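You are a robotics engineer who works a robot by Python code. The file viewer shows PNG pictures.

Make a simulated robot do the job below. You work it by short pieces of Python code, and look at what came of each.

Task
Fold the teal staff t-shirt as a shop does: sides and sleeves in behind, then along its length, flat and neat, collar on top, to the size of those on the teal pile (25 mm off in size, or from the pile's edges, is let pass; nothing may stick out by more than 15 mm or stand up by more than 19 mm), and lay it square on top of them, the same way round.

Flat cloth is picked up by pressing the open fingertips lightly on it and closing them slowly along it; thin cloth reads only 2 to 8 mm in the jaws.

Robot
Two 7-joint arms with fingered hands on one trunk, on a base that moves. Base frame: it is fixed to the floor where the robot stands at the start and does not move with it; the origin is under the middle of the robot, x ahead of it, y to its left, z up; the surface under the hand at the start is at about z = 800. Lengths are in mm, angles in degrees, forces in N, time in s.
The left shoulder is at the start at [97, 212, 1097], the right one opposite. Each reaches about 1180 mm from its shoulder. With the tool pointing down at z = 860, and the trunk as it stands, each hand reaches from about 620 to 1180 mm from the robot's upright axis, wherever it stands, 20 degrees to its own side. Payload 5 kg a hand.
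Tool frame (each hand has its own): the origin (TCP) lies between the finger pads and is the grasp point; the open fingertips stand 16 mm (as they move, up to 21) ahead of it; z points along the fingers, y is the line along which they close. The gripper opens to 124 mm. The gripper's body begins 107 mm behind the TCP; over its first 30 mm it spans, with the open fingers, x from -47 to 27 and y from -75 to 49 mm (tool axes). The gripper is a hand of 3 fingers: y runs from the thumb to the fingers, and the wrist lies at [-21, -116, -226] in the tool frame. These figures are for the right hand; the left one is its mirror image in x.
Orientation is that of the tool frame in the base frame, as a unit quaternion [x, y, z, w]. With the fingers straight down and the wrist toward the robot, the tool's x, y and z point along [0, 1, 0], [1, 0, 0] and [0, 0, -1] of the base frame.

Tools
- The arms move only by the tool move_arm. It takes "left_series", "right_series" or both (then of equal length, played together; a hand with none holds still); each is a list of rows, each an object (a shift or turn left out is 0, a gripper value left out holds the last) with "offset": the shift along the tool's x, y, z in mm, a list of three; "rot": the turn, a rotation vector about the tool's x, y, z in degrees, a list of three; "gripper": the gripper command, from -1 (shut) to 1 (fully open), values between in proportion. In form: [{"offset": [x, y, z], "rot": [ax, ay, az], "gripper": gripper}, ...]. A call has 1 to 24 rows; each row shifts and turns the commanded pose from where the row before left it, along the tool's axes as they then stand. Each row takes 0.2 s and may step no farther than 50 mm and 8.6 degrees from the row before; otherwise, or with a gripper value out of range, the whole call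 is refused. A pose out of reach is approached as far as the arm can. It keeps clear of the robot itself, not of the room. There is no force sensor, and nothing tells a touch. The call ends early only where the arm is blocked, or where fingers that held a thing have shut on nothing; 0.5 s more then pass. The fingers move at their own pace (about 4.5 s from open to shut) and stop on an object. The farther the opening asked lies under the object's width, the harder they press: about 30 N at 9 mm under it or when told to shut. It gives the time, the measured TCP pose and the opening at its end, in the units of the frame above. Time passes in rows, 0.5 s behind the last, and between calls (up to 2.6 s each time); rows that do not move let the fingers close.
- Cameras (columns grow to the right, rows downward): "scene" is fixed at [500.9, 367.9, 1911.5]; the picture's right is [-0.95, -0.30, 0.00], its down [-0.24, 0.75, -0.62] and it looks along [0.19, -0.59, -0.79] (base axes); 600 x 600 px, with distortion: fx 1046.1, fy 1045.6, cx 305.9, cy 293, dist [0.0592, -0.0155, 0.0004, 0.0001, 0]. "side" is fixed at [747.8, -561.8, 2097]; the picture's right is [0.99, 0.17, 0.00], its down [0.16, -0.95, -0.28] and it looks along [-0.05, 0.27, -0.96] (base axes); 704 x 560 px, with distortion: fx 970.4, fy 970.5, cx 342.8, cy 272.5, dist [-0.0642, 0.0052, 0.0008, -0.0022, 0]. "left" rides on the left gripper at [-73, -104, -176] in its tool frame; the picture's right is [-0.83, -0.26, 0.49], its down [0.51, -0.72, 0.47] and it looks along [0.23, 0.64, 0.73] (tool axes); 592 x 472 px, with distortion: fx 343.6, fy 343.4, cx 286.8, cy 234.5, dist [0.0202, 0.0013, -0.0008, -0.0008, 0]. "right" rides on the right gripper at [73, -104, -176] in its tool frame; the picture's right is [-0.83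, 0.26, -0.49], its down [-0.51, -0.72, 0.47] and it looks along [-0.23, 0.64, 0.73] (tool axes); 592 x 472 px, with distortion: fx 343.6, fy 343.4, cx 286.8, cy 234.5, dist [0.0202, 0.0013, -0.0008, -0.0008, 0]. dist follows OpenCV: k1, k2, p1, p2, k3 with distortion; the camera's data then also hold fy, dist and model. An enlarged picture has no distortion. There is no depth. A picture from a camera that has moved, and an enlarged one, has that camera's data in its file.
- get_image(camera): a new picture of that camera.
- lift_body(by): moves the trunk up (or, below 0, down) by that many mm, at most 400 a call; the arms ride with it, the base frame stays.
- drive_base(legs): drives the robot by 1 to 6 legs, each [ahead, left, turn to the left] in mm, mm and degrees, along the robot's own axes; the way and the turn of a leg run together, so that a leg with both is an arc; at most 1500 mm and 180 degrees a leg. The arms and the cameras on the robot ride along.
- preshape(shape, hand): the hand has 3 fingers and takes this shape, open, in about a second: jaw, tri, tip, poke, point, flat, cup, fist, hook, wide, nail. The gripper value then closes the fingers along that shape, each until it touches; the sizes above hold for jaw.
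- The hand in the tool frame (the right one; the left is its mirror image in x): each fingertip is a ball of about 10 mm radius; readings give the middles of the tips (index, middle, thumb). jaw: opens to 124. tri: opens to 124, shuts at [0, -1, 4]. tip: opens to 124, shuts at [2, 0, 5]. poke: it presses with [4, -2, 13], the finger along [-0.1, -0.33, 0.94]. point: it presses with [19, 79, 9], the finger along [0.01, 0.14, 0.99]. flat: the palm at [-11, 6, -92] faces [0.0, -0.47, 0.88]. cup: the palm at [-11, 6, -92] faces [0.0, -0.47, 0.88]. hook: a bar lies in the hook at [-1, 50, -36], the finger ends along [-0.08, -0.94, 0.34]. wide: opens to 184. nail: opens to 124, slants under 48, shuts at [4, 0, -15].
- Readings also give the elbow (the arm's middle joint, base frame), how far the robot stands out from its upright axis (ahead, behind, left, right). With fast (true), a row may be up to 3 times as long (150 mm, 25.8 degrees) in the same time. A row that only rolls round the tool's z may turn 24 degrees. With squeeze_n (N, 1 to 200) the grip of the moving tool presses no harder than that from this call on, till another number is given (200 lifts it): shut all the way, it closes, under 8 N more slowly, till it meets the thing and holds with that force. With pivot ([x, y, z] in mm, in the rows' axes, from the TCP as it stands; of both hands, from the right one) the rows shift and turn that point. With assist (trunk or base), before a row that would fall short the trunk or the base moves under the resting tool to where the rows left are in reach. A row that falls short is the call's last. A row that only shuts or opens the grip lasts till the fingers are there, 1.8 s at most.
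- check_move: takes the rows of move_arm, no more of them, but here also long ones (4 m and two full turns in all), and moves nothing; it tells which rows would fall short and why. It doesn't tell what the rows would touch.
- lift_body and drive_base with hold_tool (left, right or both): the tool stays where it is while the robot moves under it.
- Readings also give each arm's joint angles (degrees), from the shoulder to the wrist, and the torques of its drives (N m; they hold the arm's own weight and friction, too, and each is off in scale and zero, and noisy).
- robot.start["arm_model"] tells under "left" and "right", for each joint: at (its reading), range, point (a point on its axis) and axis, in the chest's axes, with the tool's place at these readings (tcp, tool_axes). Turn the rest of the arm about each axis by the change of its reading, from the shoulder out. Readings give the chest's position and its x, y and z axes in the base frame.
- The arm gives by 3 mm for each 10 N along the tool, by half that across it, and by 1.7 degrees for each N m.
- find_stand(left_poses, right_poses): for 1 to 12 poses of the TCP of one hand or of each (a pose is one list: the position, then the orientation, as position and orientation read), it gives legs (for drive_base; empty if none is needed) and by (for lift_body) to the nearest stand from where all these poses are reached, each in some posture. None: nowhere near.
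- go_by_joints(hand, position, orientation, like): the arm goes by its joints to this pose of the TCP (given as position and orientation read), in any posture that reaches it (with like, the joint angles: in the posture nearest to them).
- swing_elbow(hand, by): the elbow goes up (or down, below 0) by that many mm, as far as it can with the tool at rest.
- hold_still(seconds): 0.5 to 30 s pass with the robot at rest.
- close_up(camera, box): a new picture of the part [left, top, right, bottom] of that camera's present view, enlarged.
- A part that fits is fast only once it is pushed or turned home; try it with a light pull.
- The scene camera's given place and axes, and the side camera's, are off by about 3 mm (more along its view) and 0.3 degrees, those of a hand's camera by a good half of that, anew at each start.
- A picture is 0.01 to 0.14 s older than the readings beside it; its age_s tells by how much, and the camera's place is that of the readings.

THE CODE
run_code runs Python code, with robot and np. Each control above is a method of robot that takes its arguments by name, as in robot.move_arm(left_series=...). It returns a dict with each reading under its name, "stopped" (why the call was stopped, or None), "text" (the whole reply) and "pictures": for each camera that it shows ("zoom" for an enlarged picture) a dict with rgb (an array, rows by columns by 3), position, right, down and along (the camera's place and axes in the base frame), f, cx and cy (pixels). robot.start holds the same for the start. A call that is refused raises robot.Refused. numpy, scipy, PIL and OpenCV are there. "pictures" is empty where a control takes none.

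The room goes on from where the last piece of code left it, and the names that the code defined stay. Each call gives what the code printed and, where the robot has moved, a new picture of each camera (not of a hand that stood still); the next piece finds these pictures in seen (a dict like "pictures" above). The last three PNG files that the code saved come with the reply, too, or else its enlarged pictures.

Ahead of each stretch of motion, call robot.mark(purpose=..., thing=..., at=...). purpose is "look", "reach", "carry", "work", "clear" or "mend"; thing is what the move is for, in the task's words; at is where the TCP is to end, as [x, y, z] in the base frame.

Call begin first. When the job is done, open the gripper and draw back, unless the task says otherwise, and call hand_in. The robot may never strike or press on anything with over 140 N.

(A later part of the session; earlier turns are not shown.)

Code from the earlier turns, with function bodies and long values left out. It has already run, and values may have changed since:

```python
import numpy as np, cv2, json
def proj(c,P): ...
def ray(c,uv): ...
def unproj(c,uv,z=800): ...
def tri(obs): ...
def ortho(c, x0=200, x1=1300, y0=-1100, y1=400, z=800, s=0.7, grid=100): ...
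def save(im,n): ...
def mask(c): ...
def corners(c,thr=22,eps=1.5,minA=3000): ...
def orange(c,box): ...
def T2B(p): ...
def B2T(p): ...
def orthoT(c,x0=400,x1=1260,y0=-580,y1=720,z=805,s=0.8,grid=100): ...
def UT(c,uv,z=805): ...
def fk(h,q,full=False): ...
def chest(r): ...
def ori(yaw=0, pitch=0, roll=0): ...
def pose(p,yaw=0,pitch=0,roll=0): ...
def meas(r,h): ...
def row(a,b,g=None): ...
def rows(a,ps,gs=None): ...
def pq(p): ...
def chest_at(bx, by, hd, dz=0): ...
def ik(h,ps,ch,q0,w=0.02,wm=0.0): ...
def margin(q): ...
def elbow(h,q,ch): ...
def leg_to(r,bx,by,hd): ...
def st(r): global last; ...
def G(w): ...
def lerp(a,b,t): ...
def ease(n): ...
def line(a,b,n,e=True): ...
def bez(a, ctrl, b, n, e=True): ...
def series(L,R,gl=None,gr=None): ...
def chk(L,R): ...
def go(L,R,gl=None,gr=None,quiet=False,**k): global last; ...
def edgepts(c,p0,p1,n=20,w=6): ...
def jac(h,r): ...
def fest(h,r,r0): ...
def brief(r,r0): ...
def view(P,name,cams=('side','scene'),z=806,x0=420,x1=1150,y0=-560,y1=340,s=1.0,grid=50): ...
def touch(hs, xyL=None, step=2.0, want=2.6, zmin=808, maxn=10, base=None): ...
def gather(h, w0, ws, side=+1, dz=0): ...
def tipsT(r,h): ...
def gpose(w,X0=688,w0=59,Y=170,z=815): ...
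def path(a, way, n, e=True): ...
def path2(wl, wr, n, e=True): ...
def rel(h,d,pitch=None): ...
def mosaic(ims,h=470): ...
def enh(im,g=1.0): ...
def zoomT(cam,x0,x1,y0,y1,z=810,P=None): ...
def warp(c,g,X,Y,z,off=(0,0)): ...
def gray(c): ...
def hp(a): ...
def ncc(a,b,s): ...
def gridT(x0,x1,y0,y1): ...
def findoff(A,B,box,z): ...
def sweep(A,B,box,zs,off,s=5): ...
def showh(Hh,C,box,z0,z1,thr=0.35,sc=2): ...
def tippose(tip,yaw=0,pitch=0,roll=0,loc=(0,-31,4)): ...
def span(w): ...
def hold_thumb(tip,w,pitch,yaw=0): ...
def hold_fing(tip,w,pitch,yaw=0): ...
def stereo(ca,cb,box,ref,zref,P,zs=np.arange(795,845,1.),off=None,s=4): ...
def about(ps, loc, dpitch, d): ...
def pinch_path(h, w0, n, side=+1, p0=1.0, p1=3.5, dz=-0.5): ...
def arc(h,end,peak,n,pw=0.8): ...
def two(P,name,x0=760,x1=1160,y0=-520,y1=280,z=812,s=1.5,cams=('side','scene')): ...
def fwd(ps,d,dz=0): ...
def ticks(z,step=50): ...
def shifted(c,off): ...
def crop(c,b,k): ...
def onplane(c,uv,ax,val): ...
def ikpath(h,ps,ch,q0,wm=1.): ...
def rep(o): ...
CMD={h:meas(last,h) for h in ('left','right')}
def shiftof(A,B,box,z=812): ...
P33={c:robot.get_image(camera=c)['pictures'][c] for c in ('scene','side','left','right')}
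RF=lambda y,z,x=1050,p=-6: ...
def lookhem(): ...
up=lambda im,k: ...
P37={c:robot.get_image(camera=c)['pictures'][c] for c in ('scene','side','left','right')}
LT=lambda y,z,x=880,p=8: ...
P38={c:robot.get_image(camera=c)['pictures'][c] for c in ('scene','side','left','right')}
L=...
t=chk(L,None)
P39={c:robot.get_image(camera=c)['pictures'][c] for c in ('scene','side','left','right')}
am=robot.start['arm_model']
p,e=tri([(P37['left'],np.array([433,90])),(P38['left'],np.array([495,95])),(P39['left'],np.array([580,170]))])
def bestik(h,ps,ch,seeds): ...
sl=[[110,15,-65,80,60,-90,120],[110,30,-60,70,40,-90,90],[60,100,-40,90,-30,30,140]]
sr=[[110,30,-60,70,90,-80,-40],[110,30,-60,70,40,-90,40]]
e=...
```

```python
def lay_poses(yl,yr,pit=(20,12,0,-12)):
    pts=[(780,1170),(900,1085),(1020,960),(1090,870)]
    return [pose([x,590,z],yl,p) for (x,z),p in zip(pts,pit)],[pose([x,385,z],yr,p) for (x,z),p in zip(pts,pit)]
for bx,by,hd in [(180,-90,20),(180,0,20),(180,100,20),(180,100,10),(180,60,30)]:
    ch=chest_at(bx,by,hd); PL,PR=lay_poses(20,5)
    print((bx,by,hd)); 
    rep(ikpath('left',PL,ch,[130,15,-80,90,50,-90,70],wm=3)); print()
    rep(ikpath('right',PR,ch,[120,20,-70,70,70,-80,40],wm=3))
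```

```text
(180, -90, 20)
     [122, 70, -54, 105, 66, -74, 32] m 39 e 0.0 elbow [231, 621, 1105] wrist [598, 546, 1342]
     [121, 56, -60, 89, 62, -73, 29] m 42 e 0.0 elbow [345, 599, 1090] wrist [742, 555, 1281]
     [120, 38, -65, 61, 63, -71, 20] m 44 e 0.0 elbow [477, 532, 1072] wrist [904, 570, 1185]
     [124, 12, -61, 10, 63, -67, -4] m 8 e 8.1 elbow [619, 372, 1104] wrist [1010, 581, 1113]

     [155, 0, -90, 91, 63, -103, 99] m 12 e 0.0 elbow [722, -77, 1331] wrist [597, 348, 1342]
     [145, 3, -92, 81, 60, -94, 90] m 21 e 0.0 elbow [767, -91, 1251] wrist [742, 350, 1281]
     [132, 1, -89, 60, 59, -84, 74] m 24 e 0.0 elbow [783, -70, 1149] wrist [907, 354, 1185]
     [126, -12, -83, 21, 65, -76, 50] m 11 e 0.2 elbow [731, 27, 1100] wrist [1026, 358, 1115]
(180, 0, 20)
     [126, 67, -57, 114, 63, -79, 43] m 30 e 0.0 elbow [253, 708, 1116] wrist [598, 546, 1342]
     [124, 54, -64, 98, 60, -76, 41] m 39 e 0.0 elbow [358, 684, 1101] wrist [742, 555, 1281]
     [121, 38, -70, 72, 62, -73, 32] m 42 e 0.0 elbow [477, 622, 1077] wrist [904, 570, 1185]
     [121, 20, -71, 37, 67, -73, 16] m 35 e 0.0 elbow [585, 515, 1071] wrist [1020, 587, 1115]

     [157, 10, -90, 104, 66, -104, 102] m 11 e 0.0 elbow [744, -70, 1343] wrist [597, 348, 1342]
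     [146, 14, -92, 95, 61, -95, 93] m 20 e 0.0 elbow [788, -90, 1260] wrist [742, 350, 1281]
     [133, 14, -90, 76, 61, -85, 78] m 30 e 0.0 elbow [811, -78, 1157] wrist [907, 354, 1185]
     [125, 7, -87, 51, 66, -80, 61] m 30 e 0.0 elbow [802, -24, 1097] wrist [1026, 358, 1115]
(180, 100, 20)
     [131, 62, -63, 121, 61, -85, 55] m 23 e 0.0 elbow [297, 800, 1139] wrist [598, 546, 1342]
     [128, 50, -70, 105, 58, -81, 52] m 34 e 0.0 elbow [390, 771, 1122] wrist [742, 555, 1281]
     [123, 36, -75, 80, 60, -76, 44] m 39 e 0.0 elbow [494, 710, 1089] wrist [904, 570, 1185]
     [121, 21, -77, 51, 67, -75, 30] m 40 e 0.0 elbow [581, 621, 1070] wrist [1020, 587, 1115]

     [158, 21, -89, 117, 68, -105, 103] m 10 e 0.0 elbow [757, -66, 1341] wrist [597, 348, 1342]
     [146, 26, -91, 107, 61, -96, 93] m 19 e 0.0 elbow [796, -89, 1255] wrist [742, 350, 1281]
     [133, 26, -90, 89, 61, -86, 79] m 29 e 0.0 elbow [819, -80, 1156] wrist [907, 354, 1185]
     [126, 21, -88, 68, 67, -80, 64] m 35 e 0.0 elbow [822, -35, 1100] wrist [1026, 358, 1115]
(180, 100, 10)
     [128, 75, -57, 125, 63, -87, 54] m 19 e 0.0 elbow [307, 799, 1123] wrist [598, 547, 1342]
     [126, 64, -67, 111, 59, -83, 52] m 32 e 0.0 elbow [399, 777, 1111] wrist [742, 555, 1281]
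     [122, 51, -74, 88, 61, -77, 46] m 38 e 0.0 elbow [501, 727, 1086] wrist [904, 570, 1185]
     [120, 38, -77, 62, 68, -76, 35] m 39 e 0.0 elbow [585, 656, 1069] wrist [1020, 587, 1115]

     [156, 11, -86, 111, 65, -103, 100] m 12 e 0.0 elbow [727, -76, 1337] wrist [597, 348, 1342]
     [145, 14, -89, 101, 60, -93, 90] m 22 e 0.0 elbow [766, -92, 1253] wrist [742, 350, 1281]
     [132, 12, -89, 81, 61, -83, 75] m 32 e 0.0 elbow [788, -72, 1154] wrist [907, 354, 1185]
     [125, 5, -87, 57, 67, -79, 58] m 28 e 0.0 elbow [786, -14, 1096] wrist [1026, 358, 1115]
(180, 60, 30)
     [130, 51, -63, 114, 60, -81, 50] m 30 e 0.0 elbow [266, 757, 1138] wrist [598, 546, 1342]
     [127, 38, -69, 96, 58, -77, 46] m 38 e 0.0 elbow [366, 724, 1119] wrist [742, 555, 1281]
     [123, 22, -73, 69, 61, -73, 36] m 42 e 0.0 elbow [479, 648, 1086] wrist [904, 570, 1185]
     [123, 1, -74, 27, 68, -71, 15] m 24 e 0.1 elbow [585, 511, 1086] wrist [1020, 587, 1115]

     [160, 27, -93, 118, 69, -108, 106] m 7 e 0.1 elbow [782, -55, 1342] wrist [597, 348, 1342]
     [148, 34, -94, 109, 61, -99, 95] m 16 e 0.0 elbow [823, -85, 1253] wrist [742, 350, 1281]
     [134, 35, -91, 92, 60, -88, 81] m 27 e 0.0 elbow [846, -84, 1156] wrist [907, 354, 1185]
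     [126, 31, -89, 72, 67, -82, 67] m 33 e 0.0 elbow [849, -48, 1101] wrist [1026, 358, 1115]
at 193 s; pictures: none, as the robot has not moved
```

```python
def segd(a,b,c,d):
    t=np.linspace(0,1,25)[:,None]; A=a+(b-a)*t; B=c+(d-c)*t
    return np.linalg.norm(A[:,None]-B[None],axis=2).min()
def camp(h,ps): return B2T(ps[0]+ps[1]@np.array([-73 if h=='left' else 73,-104,-176.]))
def clear(pl,pr,ol,orr):
    Lp,Rp=ol[2],orr[2]
    ff=segd(Lp[3],Lp[5],Rp[3],Rp[5]); cl,cr=camp('left',pl),camp('right',pr)
    return dict(fore=round(ff),camL_fR=round(segd(cl,cl,Rp[3],Rp[5])),camR_wL=round(segd(cr,cr,Lp[5],Lp[6])),camR_hL=round(segd(cr,cr,Lp[6],B2T(pl[0]))),cams=round(np.linalg.norm(cl-cr)))
for bx,by,hd in [(190,-520,20),(190,-600,20),(190,-680,20),(190,-700,30)]:
  ch=chest_at(bx,by,hd)
  for yl,yr in ((72,102),(62,102)):
    PL=[pose([870,-410,823],yl,9),pose([876,-392,823],yl,18),pose([876,-350,930],yl-5,15),pose([870,-240,1060],yl-15,20),pose([830,-60,1165],yl-35,25),pose([780,by+660,1170],20,25)]
    PR=[pose([1074,-405,819],yr,9),pose([1070,-387,819],yr,18),pose([1070,-350,930],yr-5,15),pose([1062,-275,1060],yr-20,20),pose([965,-200,1165],yr-60,25),pose([780,by+465,1170],5,25)]
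    ol=ikpath('left',PL,ch,[140,10,-115,105,65,-100,140],wm=3); orr=ikpath('right',PR,ch,[95,35,-48,77,95,-65,-44],wm=3)
    print((bx,by,hd),yl,yr,'mL',[round(margin(o[0])-10*o[1]) for o in ol],'mR',[round(margin(o[0])-10*o[1]) for o in orr])
    for i in (1,3,5): print('     ',clear(PL[i],PR[i],ol[i],orr[i]))
    if (by,yl)==(-600,72): rep(ol);rep(orr)
```

```text
(190, -520, 20) 72 102 mL [14, 10, 11, 9, 18, 33] mR [39, 40, 41, 48, 39, 10]
      {'fore': 204, 'camL_fR': 136, 'camR_wL': 220, 'camR_hL': 213, 'cams': 133}
      {'fore': 296, 'camL_fR': 199, 'camR_wL': 207, 'camR_hL': 198, 'cams': 123}
      {'fore': 185, 'camL_fR': 131, 'camR_wL': 99, 'camR_hL': 109, 'cams': 42}
(190, -520, 20) 62 102 mL [15, 12, 13, 11, 22, 33] mR [39, 40, 41, 48, 39, 10]
      {'fore': 233, 'camL_fR': 153, 'camR_wL': 243, 'camR_hL': 229, 'cams': 162}
      {'fore': 328, 'camL_fR': 227, 'camR_wL': 229, 'camR_hL': 213, 'cams': 153}
      {'fore': 185, 'camL_fR': 131, 'camR_wL': 99, 'camR_hL': 109, 'cams': 42}
(190, -600, 20) 72 102 mL [14, 11, 12, 9, 24, 33] mR [40, 42, 42, 48, 39, 10]
      {'fore': 217, 'camL_fR': 146, 'camR_wL': 220, 'camR_hL': 213, 'cams': 133}
      {'fore': 300, 'camL_fR': 202, 'camR_wL': 207, 'camR_hL': 198, 'cams': 123}
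      {'fore': 185, 'camL_fR': 131, 'camR_wL': 99, 'camR_hL': 109, 'cams': 42}
     [143, 7, -117, 104, 76, -100, 146] m 15 e 0.0 elbow [634, -188, 1226] wrist [803, -546, 1028]
     [145, 3, -122, 103, 74, -103, 148] m 12 e 0.0 elbow [642, -216, 1236] wrist [800, -556, 1002]
     [152, 14, -115, 109, 73, -103, 136] m 12 e 0.0 elbow [587, -144, 1289] wrist [790, -498, 1118]
     [154, 32, -105, 114, 60, -105, 112] m 10 e 0.0 elbow [490, -31, 1290] wrist [751, -384, 1232]
     [137, 58, -74, 117, 47, -91, 68] m 24 e 0.0 elbow [332, 91, 1160] wrist [657, -163, 1320]
     [120, 73, -53, 111, 63, -69, 37] m 33 e 0.0 elbow [216, 112, 1101] wrist [584, 12, 1325]
     [103, 32, -56, 67, 101, -74, -57] m 41 e 0.0 elbow [805, -843, 953] wrist [1126, -547, 1024]
     [98, 30, -48, 67, 104, -73, -60] m 42 e 0.0 elbow [793, -838, 919] wrist [1128, -558, 998]
     [108, 29, -52, 69, 101, -73, -46] m 42 e 0.0 elbow [817, -818, 984] wrist [1112, -516, 1118]
     [114, 25, -51, 74, 89, -65, -22] m 48 e 0.0 elbow [829, -785, 1032] wrist [1057, -462, 1232]
     [125, 21, -62, 96, 46, -76, 47] m 39 e 0.0 elbow [832, -740, 1111] wrist [830, -350, 1320]
     [156, 0, -92, 95, 60, -104, 102] m 11 e 0.0 elbow [730, -591, 1338] wrist [582, -174, 1325]
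(190, -600, 20) 62 102 mL [16, 12, 13, 13, 27, 33] mR [40, 42, 42, 48, 39, 10]
      {'fore': 247, 'camL_fR': 164, 'camR_wL': 243, 'camR_hL': 229, 'cams': 162}
      {'fore': 331, 'camL_fR': 230, 'camR_wL': 229, 'camR_hL': 213, 'cams': 153}
      {'fore': 185, 'camL_fR': 131, 'camR_wL': 99, 'camR_hL': 109, 'cams': 42}
(190, -680, 20) 72 102 mL [15, 11, 12, 11, 30, 33] mR [42, 44, 44, 40, 35, 10]
      {'fore': 224, 'camL_fR': 152, 'camR_wL': 220, 'camR_hL': 213, 'cams': 133}
      {'fore': 300, 'camL_fR': 203, 'camR_wL': 207, 'camR_hL': 198, 'cams': 123}
      {'fore': 185, 'camL_fR': 131, 'camR_wL': 99, 'camR_hL': 109, 'cams': 42}
(190, -680, 20) 62 102 mL [16, 12, 14, 16, 33, 33] mR [42, 44, 44, 40, 35, 10]
      {'fore': 254, 'camL_fR': 171, 'camR_wL': 243, 'camR_hL': 229, 'cams': 162}
      {'fore': 331, 'camL_fR': 231, 'camR_wL': 229, 'camR_hL': 213, 'cams': 153}
      {'fore': 185, 'camL_fR': 131, 'camR_wL': 99, 'camR_hL': 109, 'cams': 42}
(190, -700, 30) 72 102 mL [16, 13, 15, 16, 34, 37] mR [43, 45, 45, 51, 37, 8]
      {'fore': 239, 'camL_fR': 163, 'camR_wL': 220, 'camR_hL': 213, 'cams': 133}
      {'fore': 306, 'camL_fR': 208, 'camR_wL': 207, 'camR_hL': 198, 'cams': 123}
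      {'fore': 185, 'camL_fR': 131, 'camR_wL': 99, 'camR_hL': 109, 'cams': 42}
(190, -700, 30) 62 102 mL [18, 15, 17, 21, 40, 37] mR [43, 45, 45, 51, 37, 8]
      {'fore': 270, 'camL_fR': 183, 'camR_wL': 243, 'camR_hL': 229, 'cams': 162}
      {'fore': 337, 'camL_fR': 237, 'camR_wL': 229, 'camR_hL': 213, 'cams': 153}
      {'fore': 185, 'camL_fR': 131, 'camR_wL': 99, 'camR_hL': 109, 'cams': 42}
at 193 s; pictures: none, as the robot has not moved
```

```python
L=bez(CMD['left'],[[950,-470,960],[880,-260,960]],pose([852,-125,935],42,8),21)
t=chk(L,None)
if 'every row' in t:
    robot.mark(purpose='reach',thing='teal staff t-shirt: its shoulder corners',at=L[-1][0].tolist())
    r=go(L,None,50,None)
    print(r['left_elbow'],r['right_elbow'])
    print(leg_to(last,190,-600,20))
```

```text
every row is in reach
left fingertips at the last pose, as now bent (base frame): [[799.0, -404.0, 936.0], [790.0, -382.0, 936.0], [717.0, -428.0, 925.0]]
t 197.6 stopped None base [189.0, -94.0] 0.0 chest z 1107.6
  left [852.5, -125.6, 935.7] ypr [42.2, -8.0, -0.1] w 49.7 q [150.0, 15.0, -108.0, 116.0, 77.0, -104.0, 137.0]
     tips [[-7.7, 34.8, 5.9], [16.5, 33.9, 5.0], [0.1, -35.6, 4.4]] tq [32.61, 2.15, 18.49, -7.77, -0.39, -0.63, -0.53]
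  right [1089.2, -471.1, 889.9] ypr [89.9, 4.0, -0.1] w 65.8 q [120.0, 41.0, -72.0, 50.0, 110.0, -93.0, -80.0]
     tips [[8.7, 43.0, 5.4], [-16.2, 43.7, 4.8], [-0.1, -43.7, 4.1]] tq [53.78, 3.26, 8.52, 5.86, 1.22, -0.01, 0.39]
  lag {'left': [0.5, -0.6, 0.7], 'right': [-0.8, -1.1, -0.1]}
[748.2, -48.0, 1280.9] [426.0, -786.0, 1069.0]
[-87.6250434129113, -500.95753340875854, 20.0]
at 198 s; pictures: scene, left, side
```

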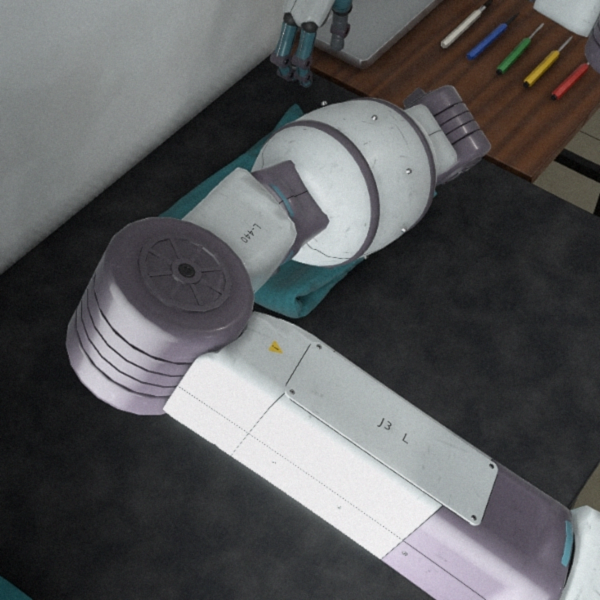

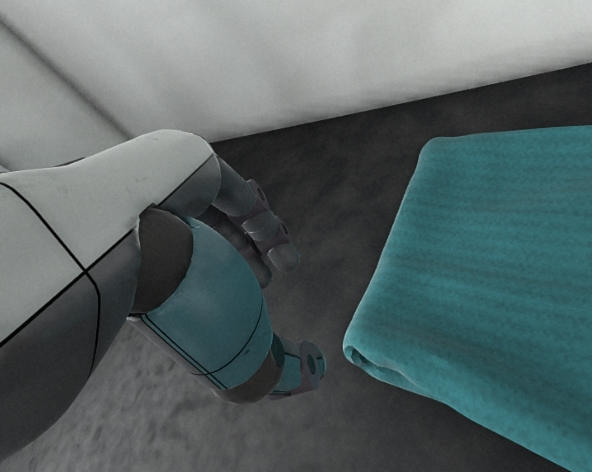

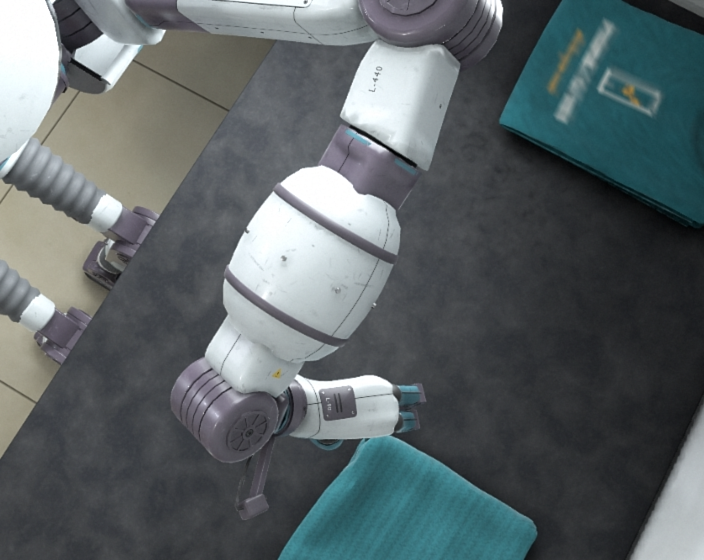

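```python
def floorv(c):
    x0,x1,y0,y1,s=-400,800,-1400,0,0.25
    im=orthoT(dict(c,rgb=enh(c['rgb'])),x0,x1,y0,y1,0,s,200)
    H,W=im.shape[:2]; X=x1-(np.arange(H)+.5)/s; Y=y1-(np.arange(W)+.5)/s
    P=T2B(np.stack([np.repeat(X[:,None],W,1),np.repeat(Y[None],H,0),np.zeros((H,W))],-1))
    d=P-np.array(c['position']); m=(d@np.array(c['along']))/np.linalg.norm(d,axis=-1)>0.6
    im[~m]=0; return im
cs=[robot.start['pictures'][k] for k in ('scene','side','left','right')]+[P33['left'],P39['left'],P37['left'],P39['scene']]
ims=[floorv(c) for c in cs]
save(np.vstack([np.hstack(ims[:4]),np.hstack(ims[4:])]),'a.png')
save(mosaic([enh(robot.start['pictures'][k]['rgb']) for k in ('scene','right')],560),'b.png')
```

```text
at 198 s; pictures: a.png, b.png
```

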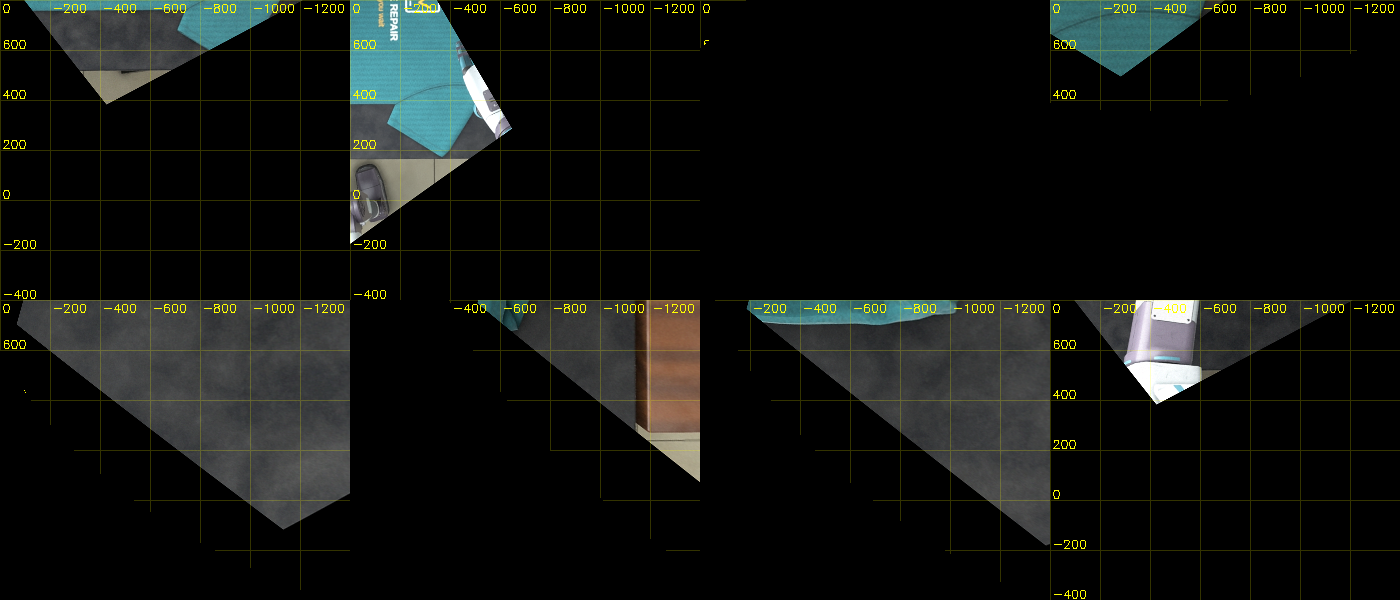

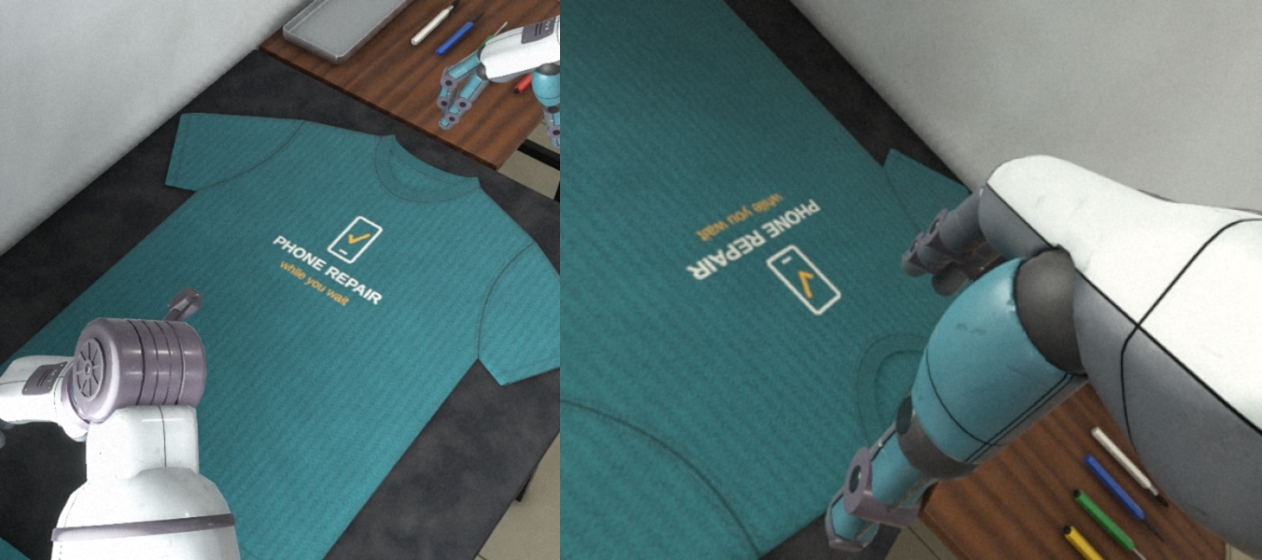

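```python
G_=np.array([[x,y,0.] for x in range(-50,400,50) for y in range(-900,-300,50)])
res=[]
for k,v in list(globals().items()):
    if isinstance(v,dict) and k[0]=='P':
        for cn,c in v.items():
            if isinstance(c,dict) and 'rgb' in c:
                cp=B2T(np.array(c['position'])); s=(cp[2]-800)/cp[2]; q=cp+(G_-cp)*s
                free=(q[:,0]<440)|((q[:,1]<-535)&(q[:,0]<745))
                uv=proj(c,T2B(G_)); H,W=c['rgb'].shape[:2]; d=(T2B(G_)-np.array(c['position']))@np.array(c['along'])
                ok=free&(d>0)&(uv[:,0]>0)&(uv[:,0]<W)&(uv[:,1]>0)&(uv[:,1]<H)
                if ok.sum()>3: res.append((int(ok.sum()),k,cn,np.round(cp).tolist()))
print(len(G_),sorted(res,reverse=True)[:12])
```

```text
108 [(4, 'P9', 'side', [896.0, -269.0, 2097.0]), (4, 'P8', 'side', [896.0, -269.0, 2097.0]), (4, 'P7', 'side', [896.0, -269.0, 2097.0]), (4, 'P6', 'side', [896.0, -269.0, 2097.0]), (4, 'P5', 'side', [896.0, -269.0, 2097.0]), (4, 'P4', 'side', [896.0, -269.0, 2097.0]), (4, 'P39', 'side', [896.0, -269.0, 2097.0]), (4, 'P38', 'side', [896.0, -269.0, 2097.0]), (4, 'P37', 'side', [896.0, -269.0, 2097.0]), (4, 'P36', 'side', [896.0, -269.0, 2097.0]), (4, 'P35', 'side', [896.0, -269.0, 2097.0]), (4, 'P34', 'side', [896.0, -269.0, 2097.0])]
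at 198 s; pictures: none, as the robot has not moved
```

```python
for bx,by,hd in [(190,-420,10),(190,-480,12),(190,-480,20),(170,-480,15)]:
    ch=chest_at(bx,by,hd); yl,yr=72,95
    PL=[pose([866,-410,823],yl,9),pose([872,-392,823],yl,18),pose([872,-350,930],yl-8,12),pose([872,-240,1060],yl-25,20),pose([830,0,1165],yl-45,25),pose([780,by+660,1170],18,25)]
    PR=[pose([1074,-405,819],yr,9),pose([1072,-387,819],yr,18),pose([1072,-350,930],yr-5,15),pose([1066,-295,1060],yr-25,20),pose([965,-150,1165],yr-60,25),pose([780,by+460,1170],10,25)]
    ol=ikpath('left',PL,ch,[140,10,-115,105,65,-100,140],wm=3); orr=ikpath('right',PR,ch,[95,35,-48,77,95,-65,-44],wm=3)
    print((bx,by,hd),'mL',[round(margin(o[0])-10*o[1]) for o in ol],'mR',[round(margin(o[0])-10*o[1]) for o in orr],clear(PL[1],PR[1],ol[1],orr[1]),np.round(ol[1][0]).tolist())
```

```text
(190, -420, 10) mL [13, 10, 11, 7, 16, 30] mR [39, 40, 41, 51, 37, 15] {'fore': 173, 'camL_fR': 112, 'camR_wL': 206, 'camR_hL': 198, 'cams': 120} [147.0, -7.0, -123.0, 97.0, 88.0, -105.0, 157.0]
(190, -480, 12) mL [14, 10, 11, 8, 19, 31] mR [41, 43, 43, 52, 37, 14] {'fore': 190, 'camL_fR': 124, 'camR_wL': 206, 'camR_hL': 198, 'cams': 120} [147.0, -2.0, -124.0, 101.0, 84.0, -104.0, 156.0]
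(190, -480, 20) mL [13, 9, 12, 11, 23, 34] mR [42, 44, 44, 52, 35, 12] {'fore': 199, 'camL_fR': 130, 'camR_wL': 206, 'camR_hL': 198, 'cams': 120} [145.0, -10.0, -120.0, 96.0, 81.0, -105.0, 152.0]
(170, -480, 15) mL [13, 10, 12, 10, 23, 34] mR [40, 42, 42, 51, 37, 14] {'fore': 182, 'camL_fR': 119, 'camR_wL': 206, 'camR_hL': 198, 'cams': 120} [145.0, -5.0, -122.0, 96.0, 82.0, -104.0, 152.0]
at 198 s; pictures: none, as the robot has not moved
```

```python
robot.mark(purpose='reach',thing='teal staff t-shirt: its shoulder corners',at=T2B([840,-340,935]).tolist())
r=robot.drive_base(legs=[leg_to(last,188,-505,18)],hold_tool='right'); st(r)
CMD={h:meas(last,h) for h in ('left','right')}
print(r['text'][:300])
```

```text
t 206.2 stopped None base [190.0, -505.0] 18.3 chest z 1107.2
  left [830.3, -330.8, 935.6] ypr [60.2, -8.0, -0.1] w 49.7 q [150.0, 15.0, -108.0, 115.0, 77.0, -104.0, 137.0]
     tips [[-7.7, 34.8, 5.9], [16.5, 33.9, 5.0], [0.1, -35.6, 4.4]] tq [33.96, 2.62, 16.14, -8.4, -0.75, -0.32, -0.5]
  right [1090.9, -471.5, 889.5] ypr [90.0, 4.1, 0.3] w 65.8 q [118.0, 45.0, -73.0, 75.0, 105.0, -75.0, -44.0]
     tips [[8.7, 43.0, 5.4], [-16.2, 43.7, 4.8], [-0.1, -43.7, 4.1]] tq [50.74, 2.53, 11.55, 4.02, 1.27, 0.48, 0.31]
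time: 206.2
left_position: [665.0, -597.2, 935.6]
left_orientation: [0.422, 0.904, 0.063, 0.03]
left_gripper_width: 49.7
left_shape: jaw
left_fingertips: [[-7.7, 34.8, 5.9], [16.5, 33.9, 5.0], [0.1, -35.6, 4.4]]
left_joint angles: [150.2, 15.3, -108.2, 115.4, 76.7, -103.7, 136.9]
left_joint torques:
at 206 s; pictures: scene, left, side
```

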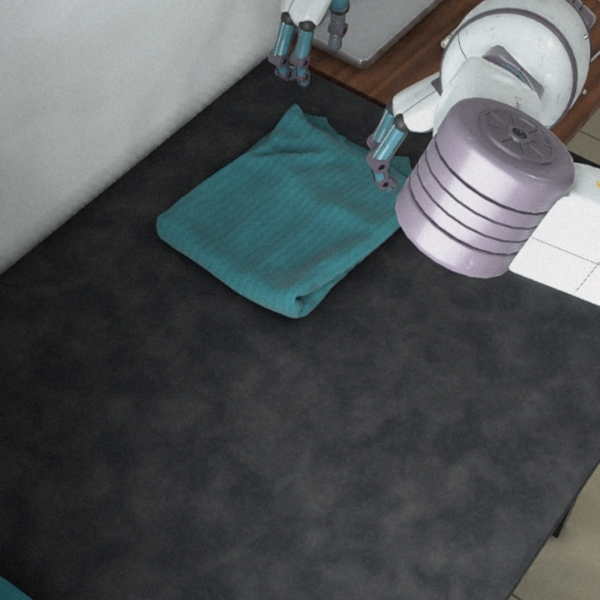

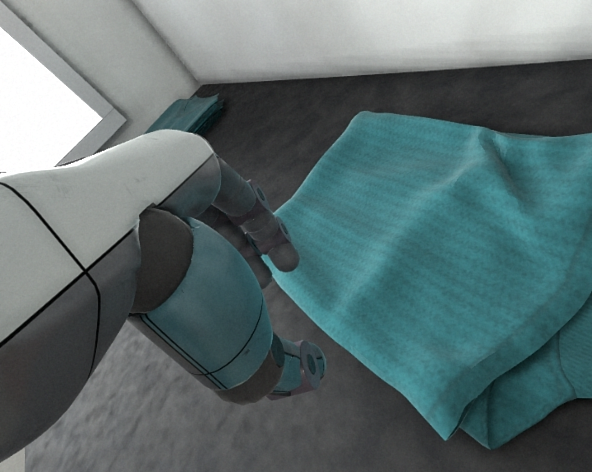

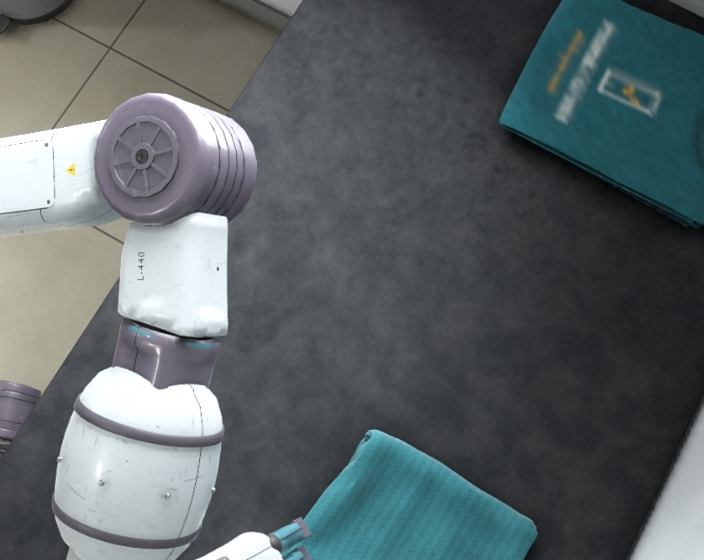

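```python
P40={c:robot.get_image(camera=c)['pictures'][c] for c in ('scene','side','left','right')}
box=(820,1120,-480,-80)
zs=np.arange(798,865,1.)
A=zoomT('scene',*box,820,P40);B=zoomT('left',*box,820,P40);Cc=zoomT('side',*box,820,P40);D=zoomT('right',*box,820,P40)
for nm,Z in (('left',B),('side',Cc),('right',D)):
    for ref in [(1000,1080,-60,0),(1120,1170,-330,-250),(760,810,-250,-170)]:
        try: print(nm,ref,findoff(P40[nm],P40['scene'],ref,800))
        except Exception as e: print(e)
H1,C1=sweep(B,A,box,zs,(1.8,0.3),5)
H2,C2=sweep(Cc,A,box,zs,(5.8,3.3),5)
H3,C3=sweep(D,A,box,zs,(5.6,-3),5)
save(np.vstack([showh(H1,C1,box,800,855,0.3,2),showh(H2,C2,box,800,855,0.3,2)]),'a.png')
save(showh(H3,C3,box,800,855,0.3,2),'b.png')
save(np.vstack([orthoT(dict(Z,rgb=enh(Z['rgb'],.9)),*box,828,2,50) for Z in (A,B)]),'c.png')
```

```text
left (1000, 1080, -60, 0) ((np.float64(2.032730598002672), np.float64(-4.254268765449524)), 0.36082595586776733)
left (1120, 1170, -330, -250) ((np.float64(-0.09601455181837082), np.float64(-2.4050105810165405)), 0.510765552520752)
left (760, 810, -250, -170) ((np.float64(-9.251364260911942), np.float64(-4.345743477344513)), 0.1868065893650055)
side (1000, 1080, -60, 0) ((np.float64(7.956471100449562), np.float64(2.7573075592517853)), 0.48873069882392883)
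code40:12: RuntimeWarning: Mean of empty slice
  m=np.isfinite(a); b=np.where(m,a,np.nanmean(a)).astype(np.float32)
side (1120, 1170, -330, -250) ((np.int64(20), np.int64(20)), 0.0)
side (760, 810, -250, -170) ((np.float64(6.854138284921646), np.float64(1.7619038373231888)), 0.5578283071517944)
right (1000, 1080, -60, 0) ((np.float64(12.454099029302597), np.float64(-4.874940782785416)), 0.1488984078168869)
right (1120, 1170, -330, -250) ((np.float64(-1.126726895570755), np.float64(7.6008173525333405)), 0.23637647926807404)
right (760, 810, -250, -170) ((np.float64(-2.0223554875701666), np.float64(-16.967008251696825)), 0.13211685419082642)
at 206 s; pictures: a.png, b.png, c.png
```

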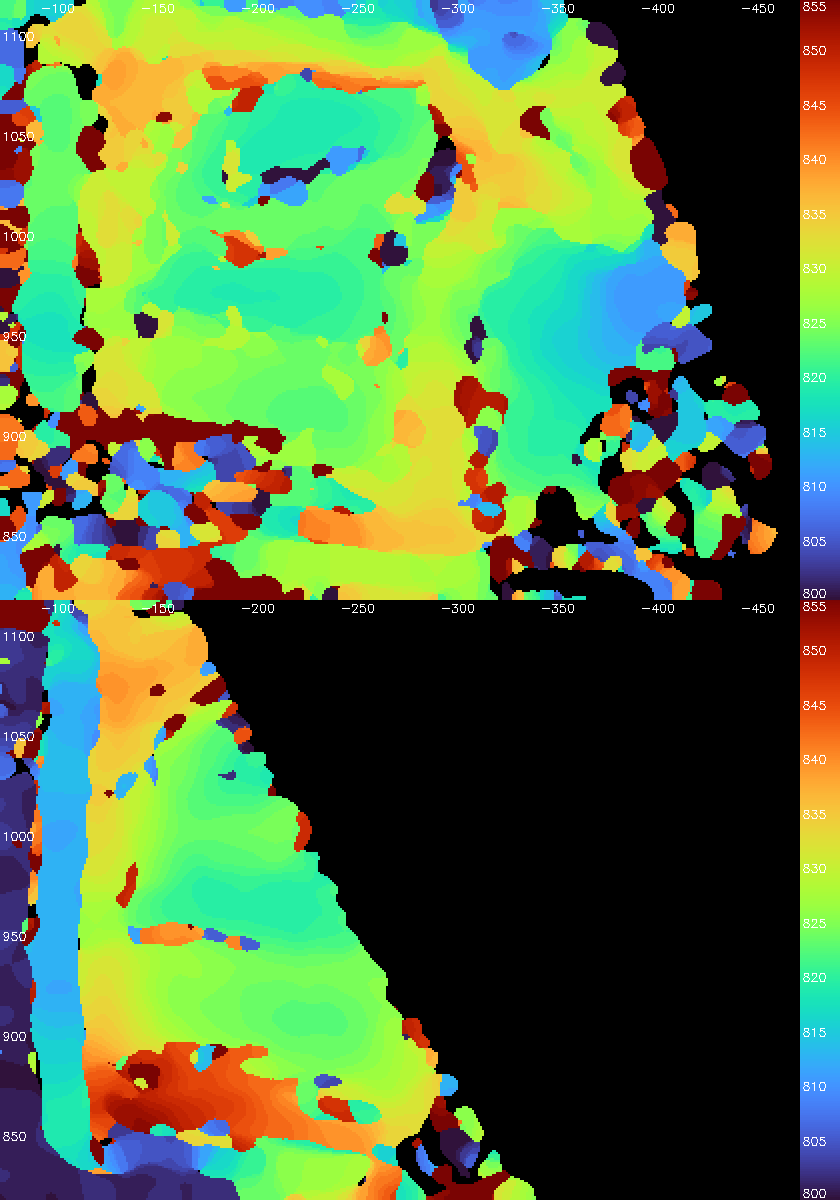

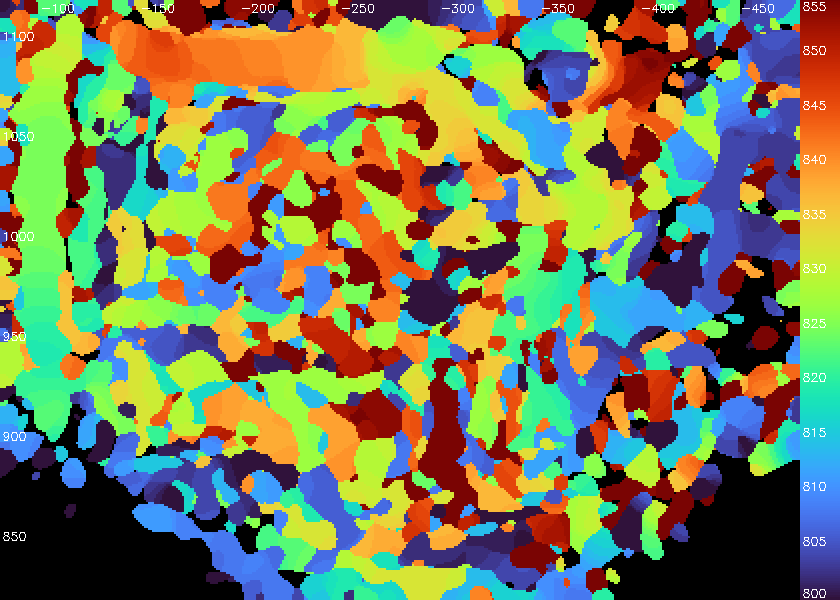

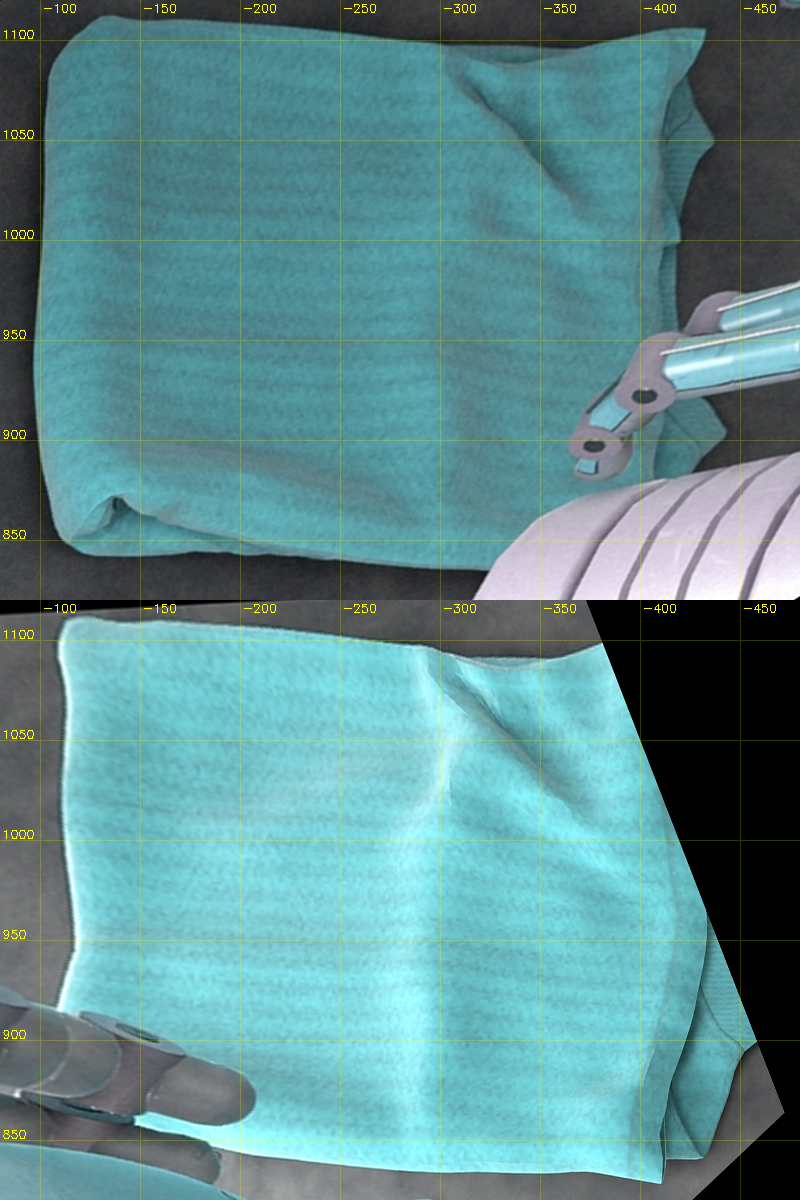

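```python
RF=lambda y,z,x=1050,p=-6,yaw=90: tippose([x,y,z],yaw,p,0,(-4,44,4.6))
pts=[(-418,884,1092),(-392,880,1086),(-352,874,1076),(-310,866,1066),(-278,855,1059),(-264,843,1057),(-268,835,1057),(-284,833,1057),(-306,833,1057),(-330,833,1057),(-354,833,1057),(-378,833,1057),(-400,833,1057),(-418,835,1057),(-432,843,1058),(-438,858,1060),(-436,872,1063)]
R=[RF(y,z,x,-4-4*min(1,i/5)) for i,(y,z,x) in enumerate(pts)]
t=chk(None,R)
if 'every row' in t:
    robot.mark(purpose='work',thing='teal staff t-shirt: smooth the wrinkle',at=R[-1][0].tolist())
    r=go(None,R,None,66)
P41={c:robot.get_image(camera=c)['pictures'][c] for c in ('scene','side','left','right')}
two(P41,'a.png',790,1150,-480,-80,828,2.0,('right','scene'))
```

```text
every row is in reach
right fingertips at the last pose, as now bent (base frame): [[834.0, -773.0, 872.0], [858.0, -781.0, 872.0], [813.0, -856.0, 885.0]]
t 210.1 stopped None base [190.0, -505.0] 18.2 chest z 1107.2
  left [830.2, -330.5, 935.5] ypr [60.2, -8.0, -0.1] w 49.7 q [150.0, 15.0, -108.0, 115.0, 77.0, -104.0, 137.0]
     tips [[-7.7, 34.8, 5.9], [16.5, 33.9, 5.0], [0.1, -35.6, 4.4]] tq [33.69, 4.63, 17.62, -6.41, -0.76, -0.28, -0.33]
  right [1058.0, -479.0, 882.9] ypr [89.9, 7.8, 0.4] w 65.8 q [118.0, 48.0, -75.0, 82.0, 102.0, -76.0, -39.0]
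     tips [[8.7, 43.0, 5.4], [-16.2, 43.7, 4.8], [-0.1, -43.7, 4.1]] tq [49.41, 2.18, 11.84, 2.73, 0.79, 0.46, 0.33]
  lag {'left': [-0.1, 0.4, -0.1], 'right': [-1.0, -0.1, 0.2]}
at 211 s; pictures: scene, right, side, a.png
```

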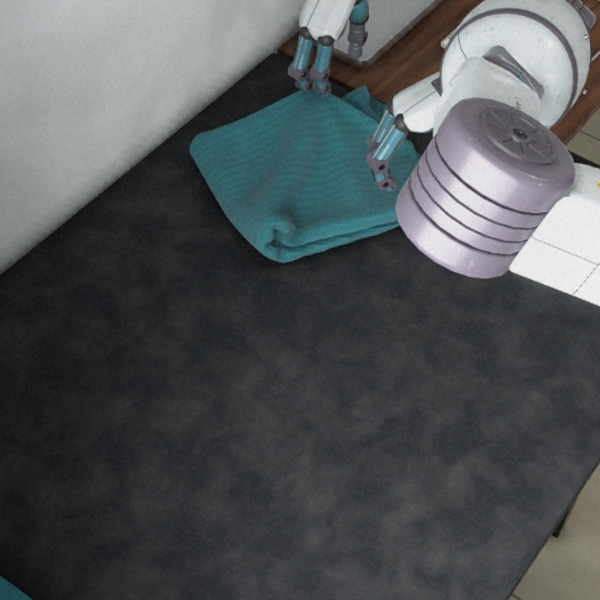

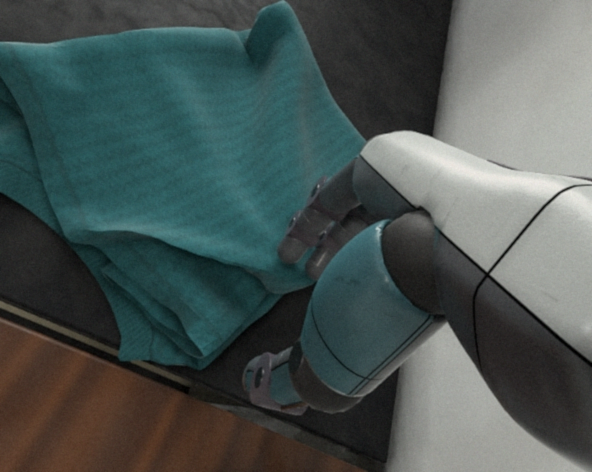

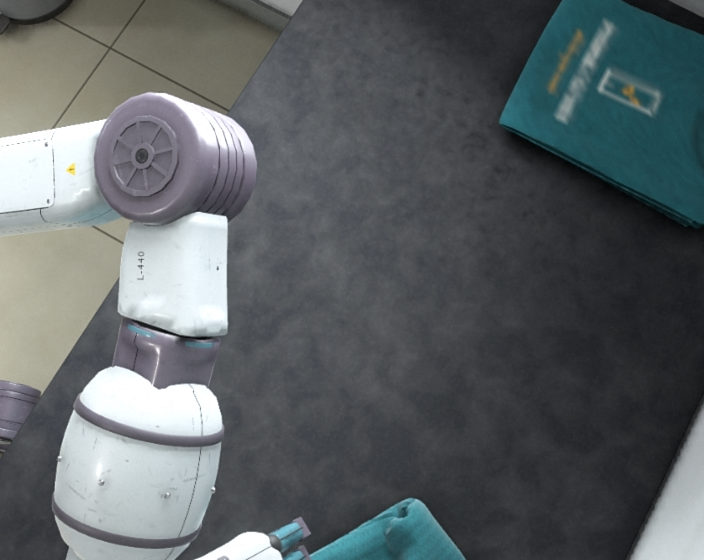

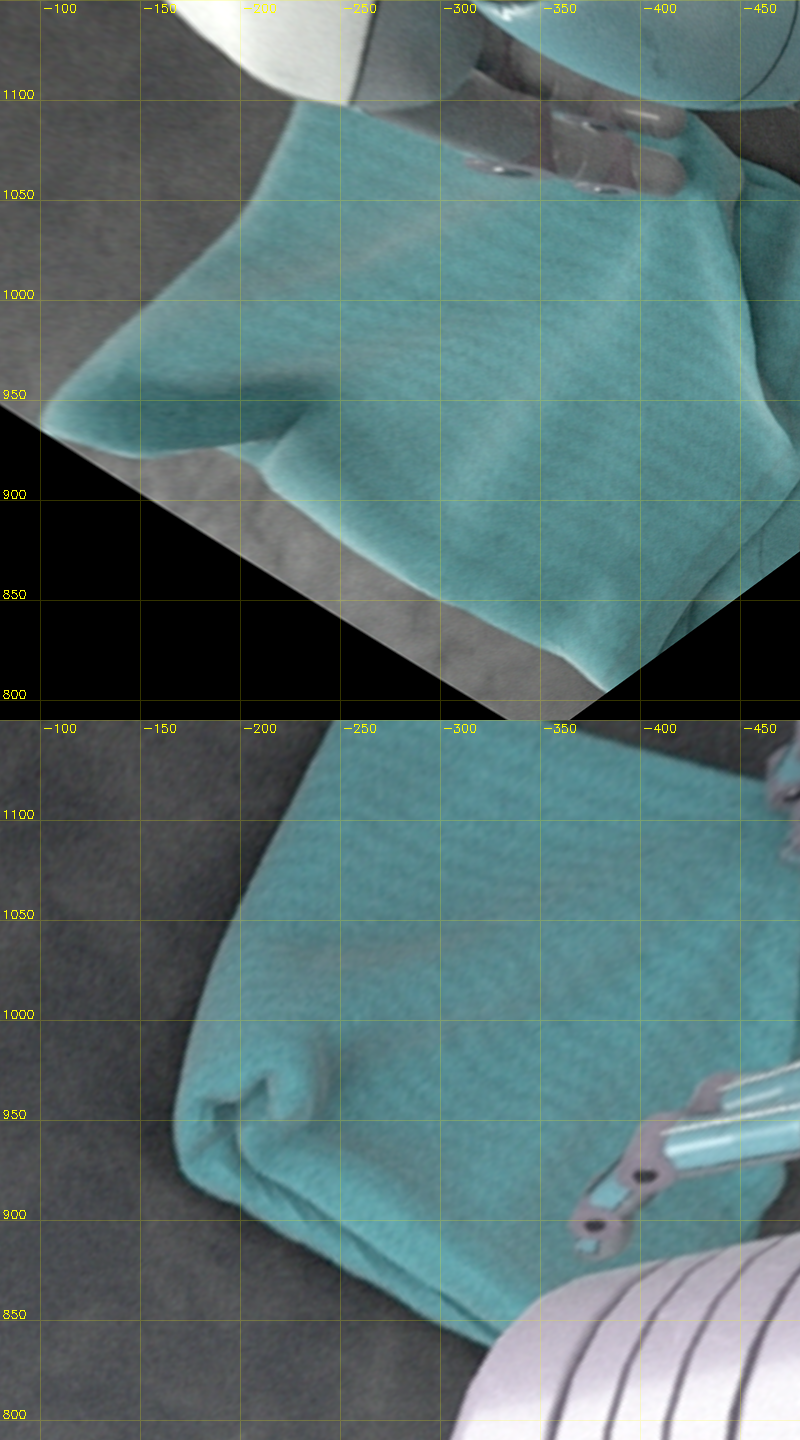

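```python
box=(760,1200,-580,-130)
Zs={c:zoomT(c,*box,820,P41) for c in ('scene','left','right')}
save(np.hstack([orthoT(dict(Zs[c],rgb=enh(Zs[c]['rgb'],.8)),*box,822,1.6,50) for c in ('scene','right')]),'a.png')
save(mosaic([enh(P41['left']['rgb'],0.9),enh(P41['right']['rgb'],0.8)],560),'b.png')
z=robot.close_up(camera='right',box=[0,150,330,400])['pictures']['zoom']
save(cv2.resize(enh(z['rgb'],0.9),None,fx=1.7,fy=1.7,interpolation=cv2.INTER_CUBIC),'c.png')
```

```text
at 211 s; pictures: a.png, b.png, c.png
```

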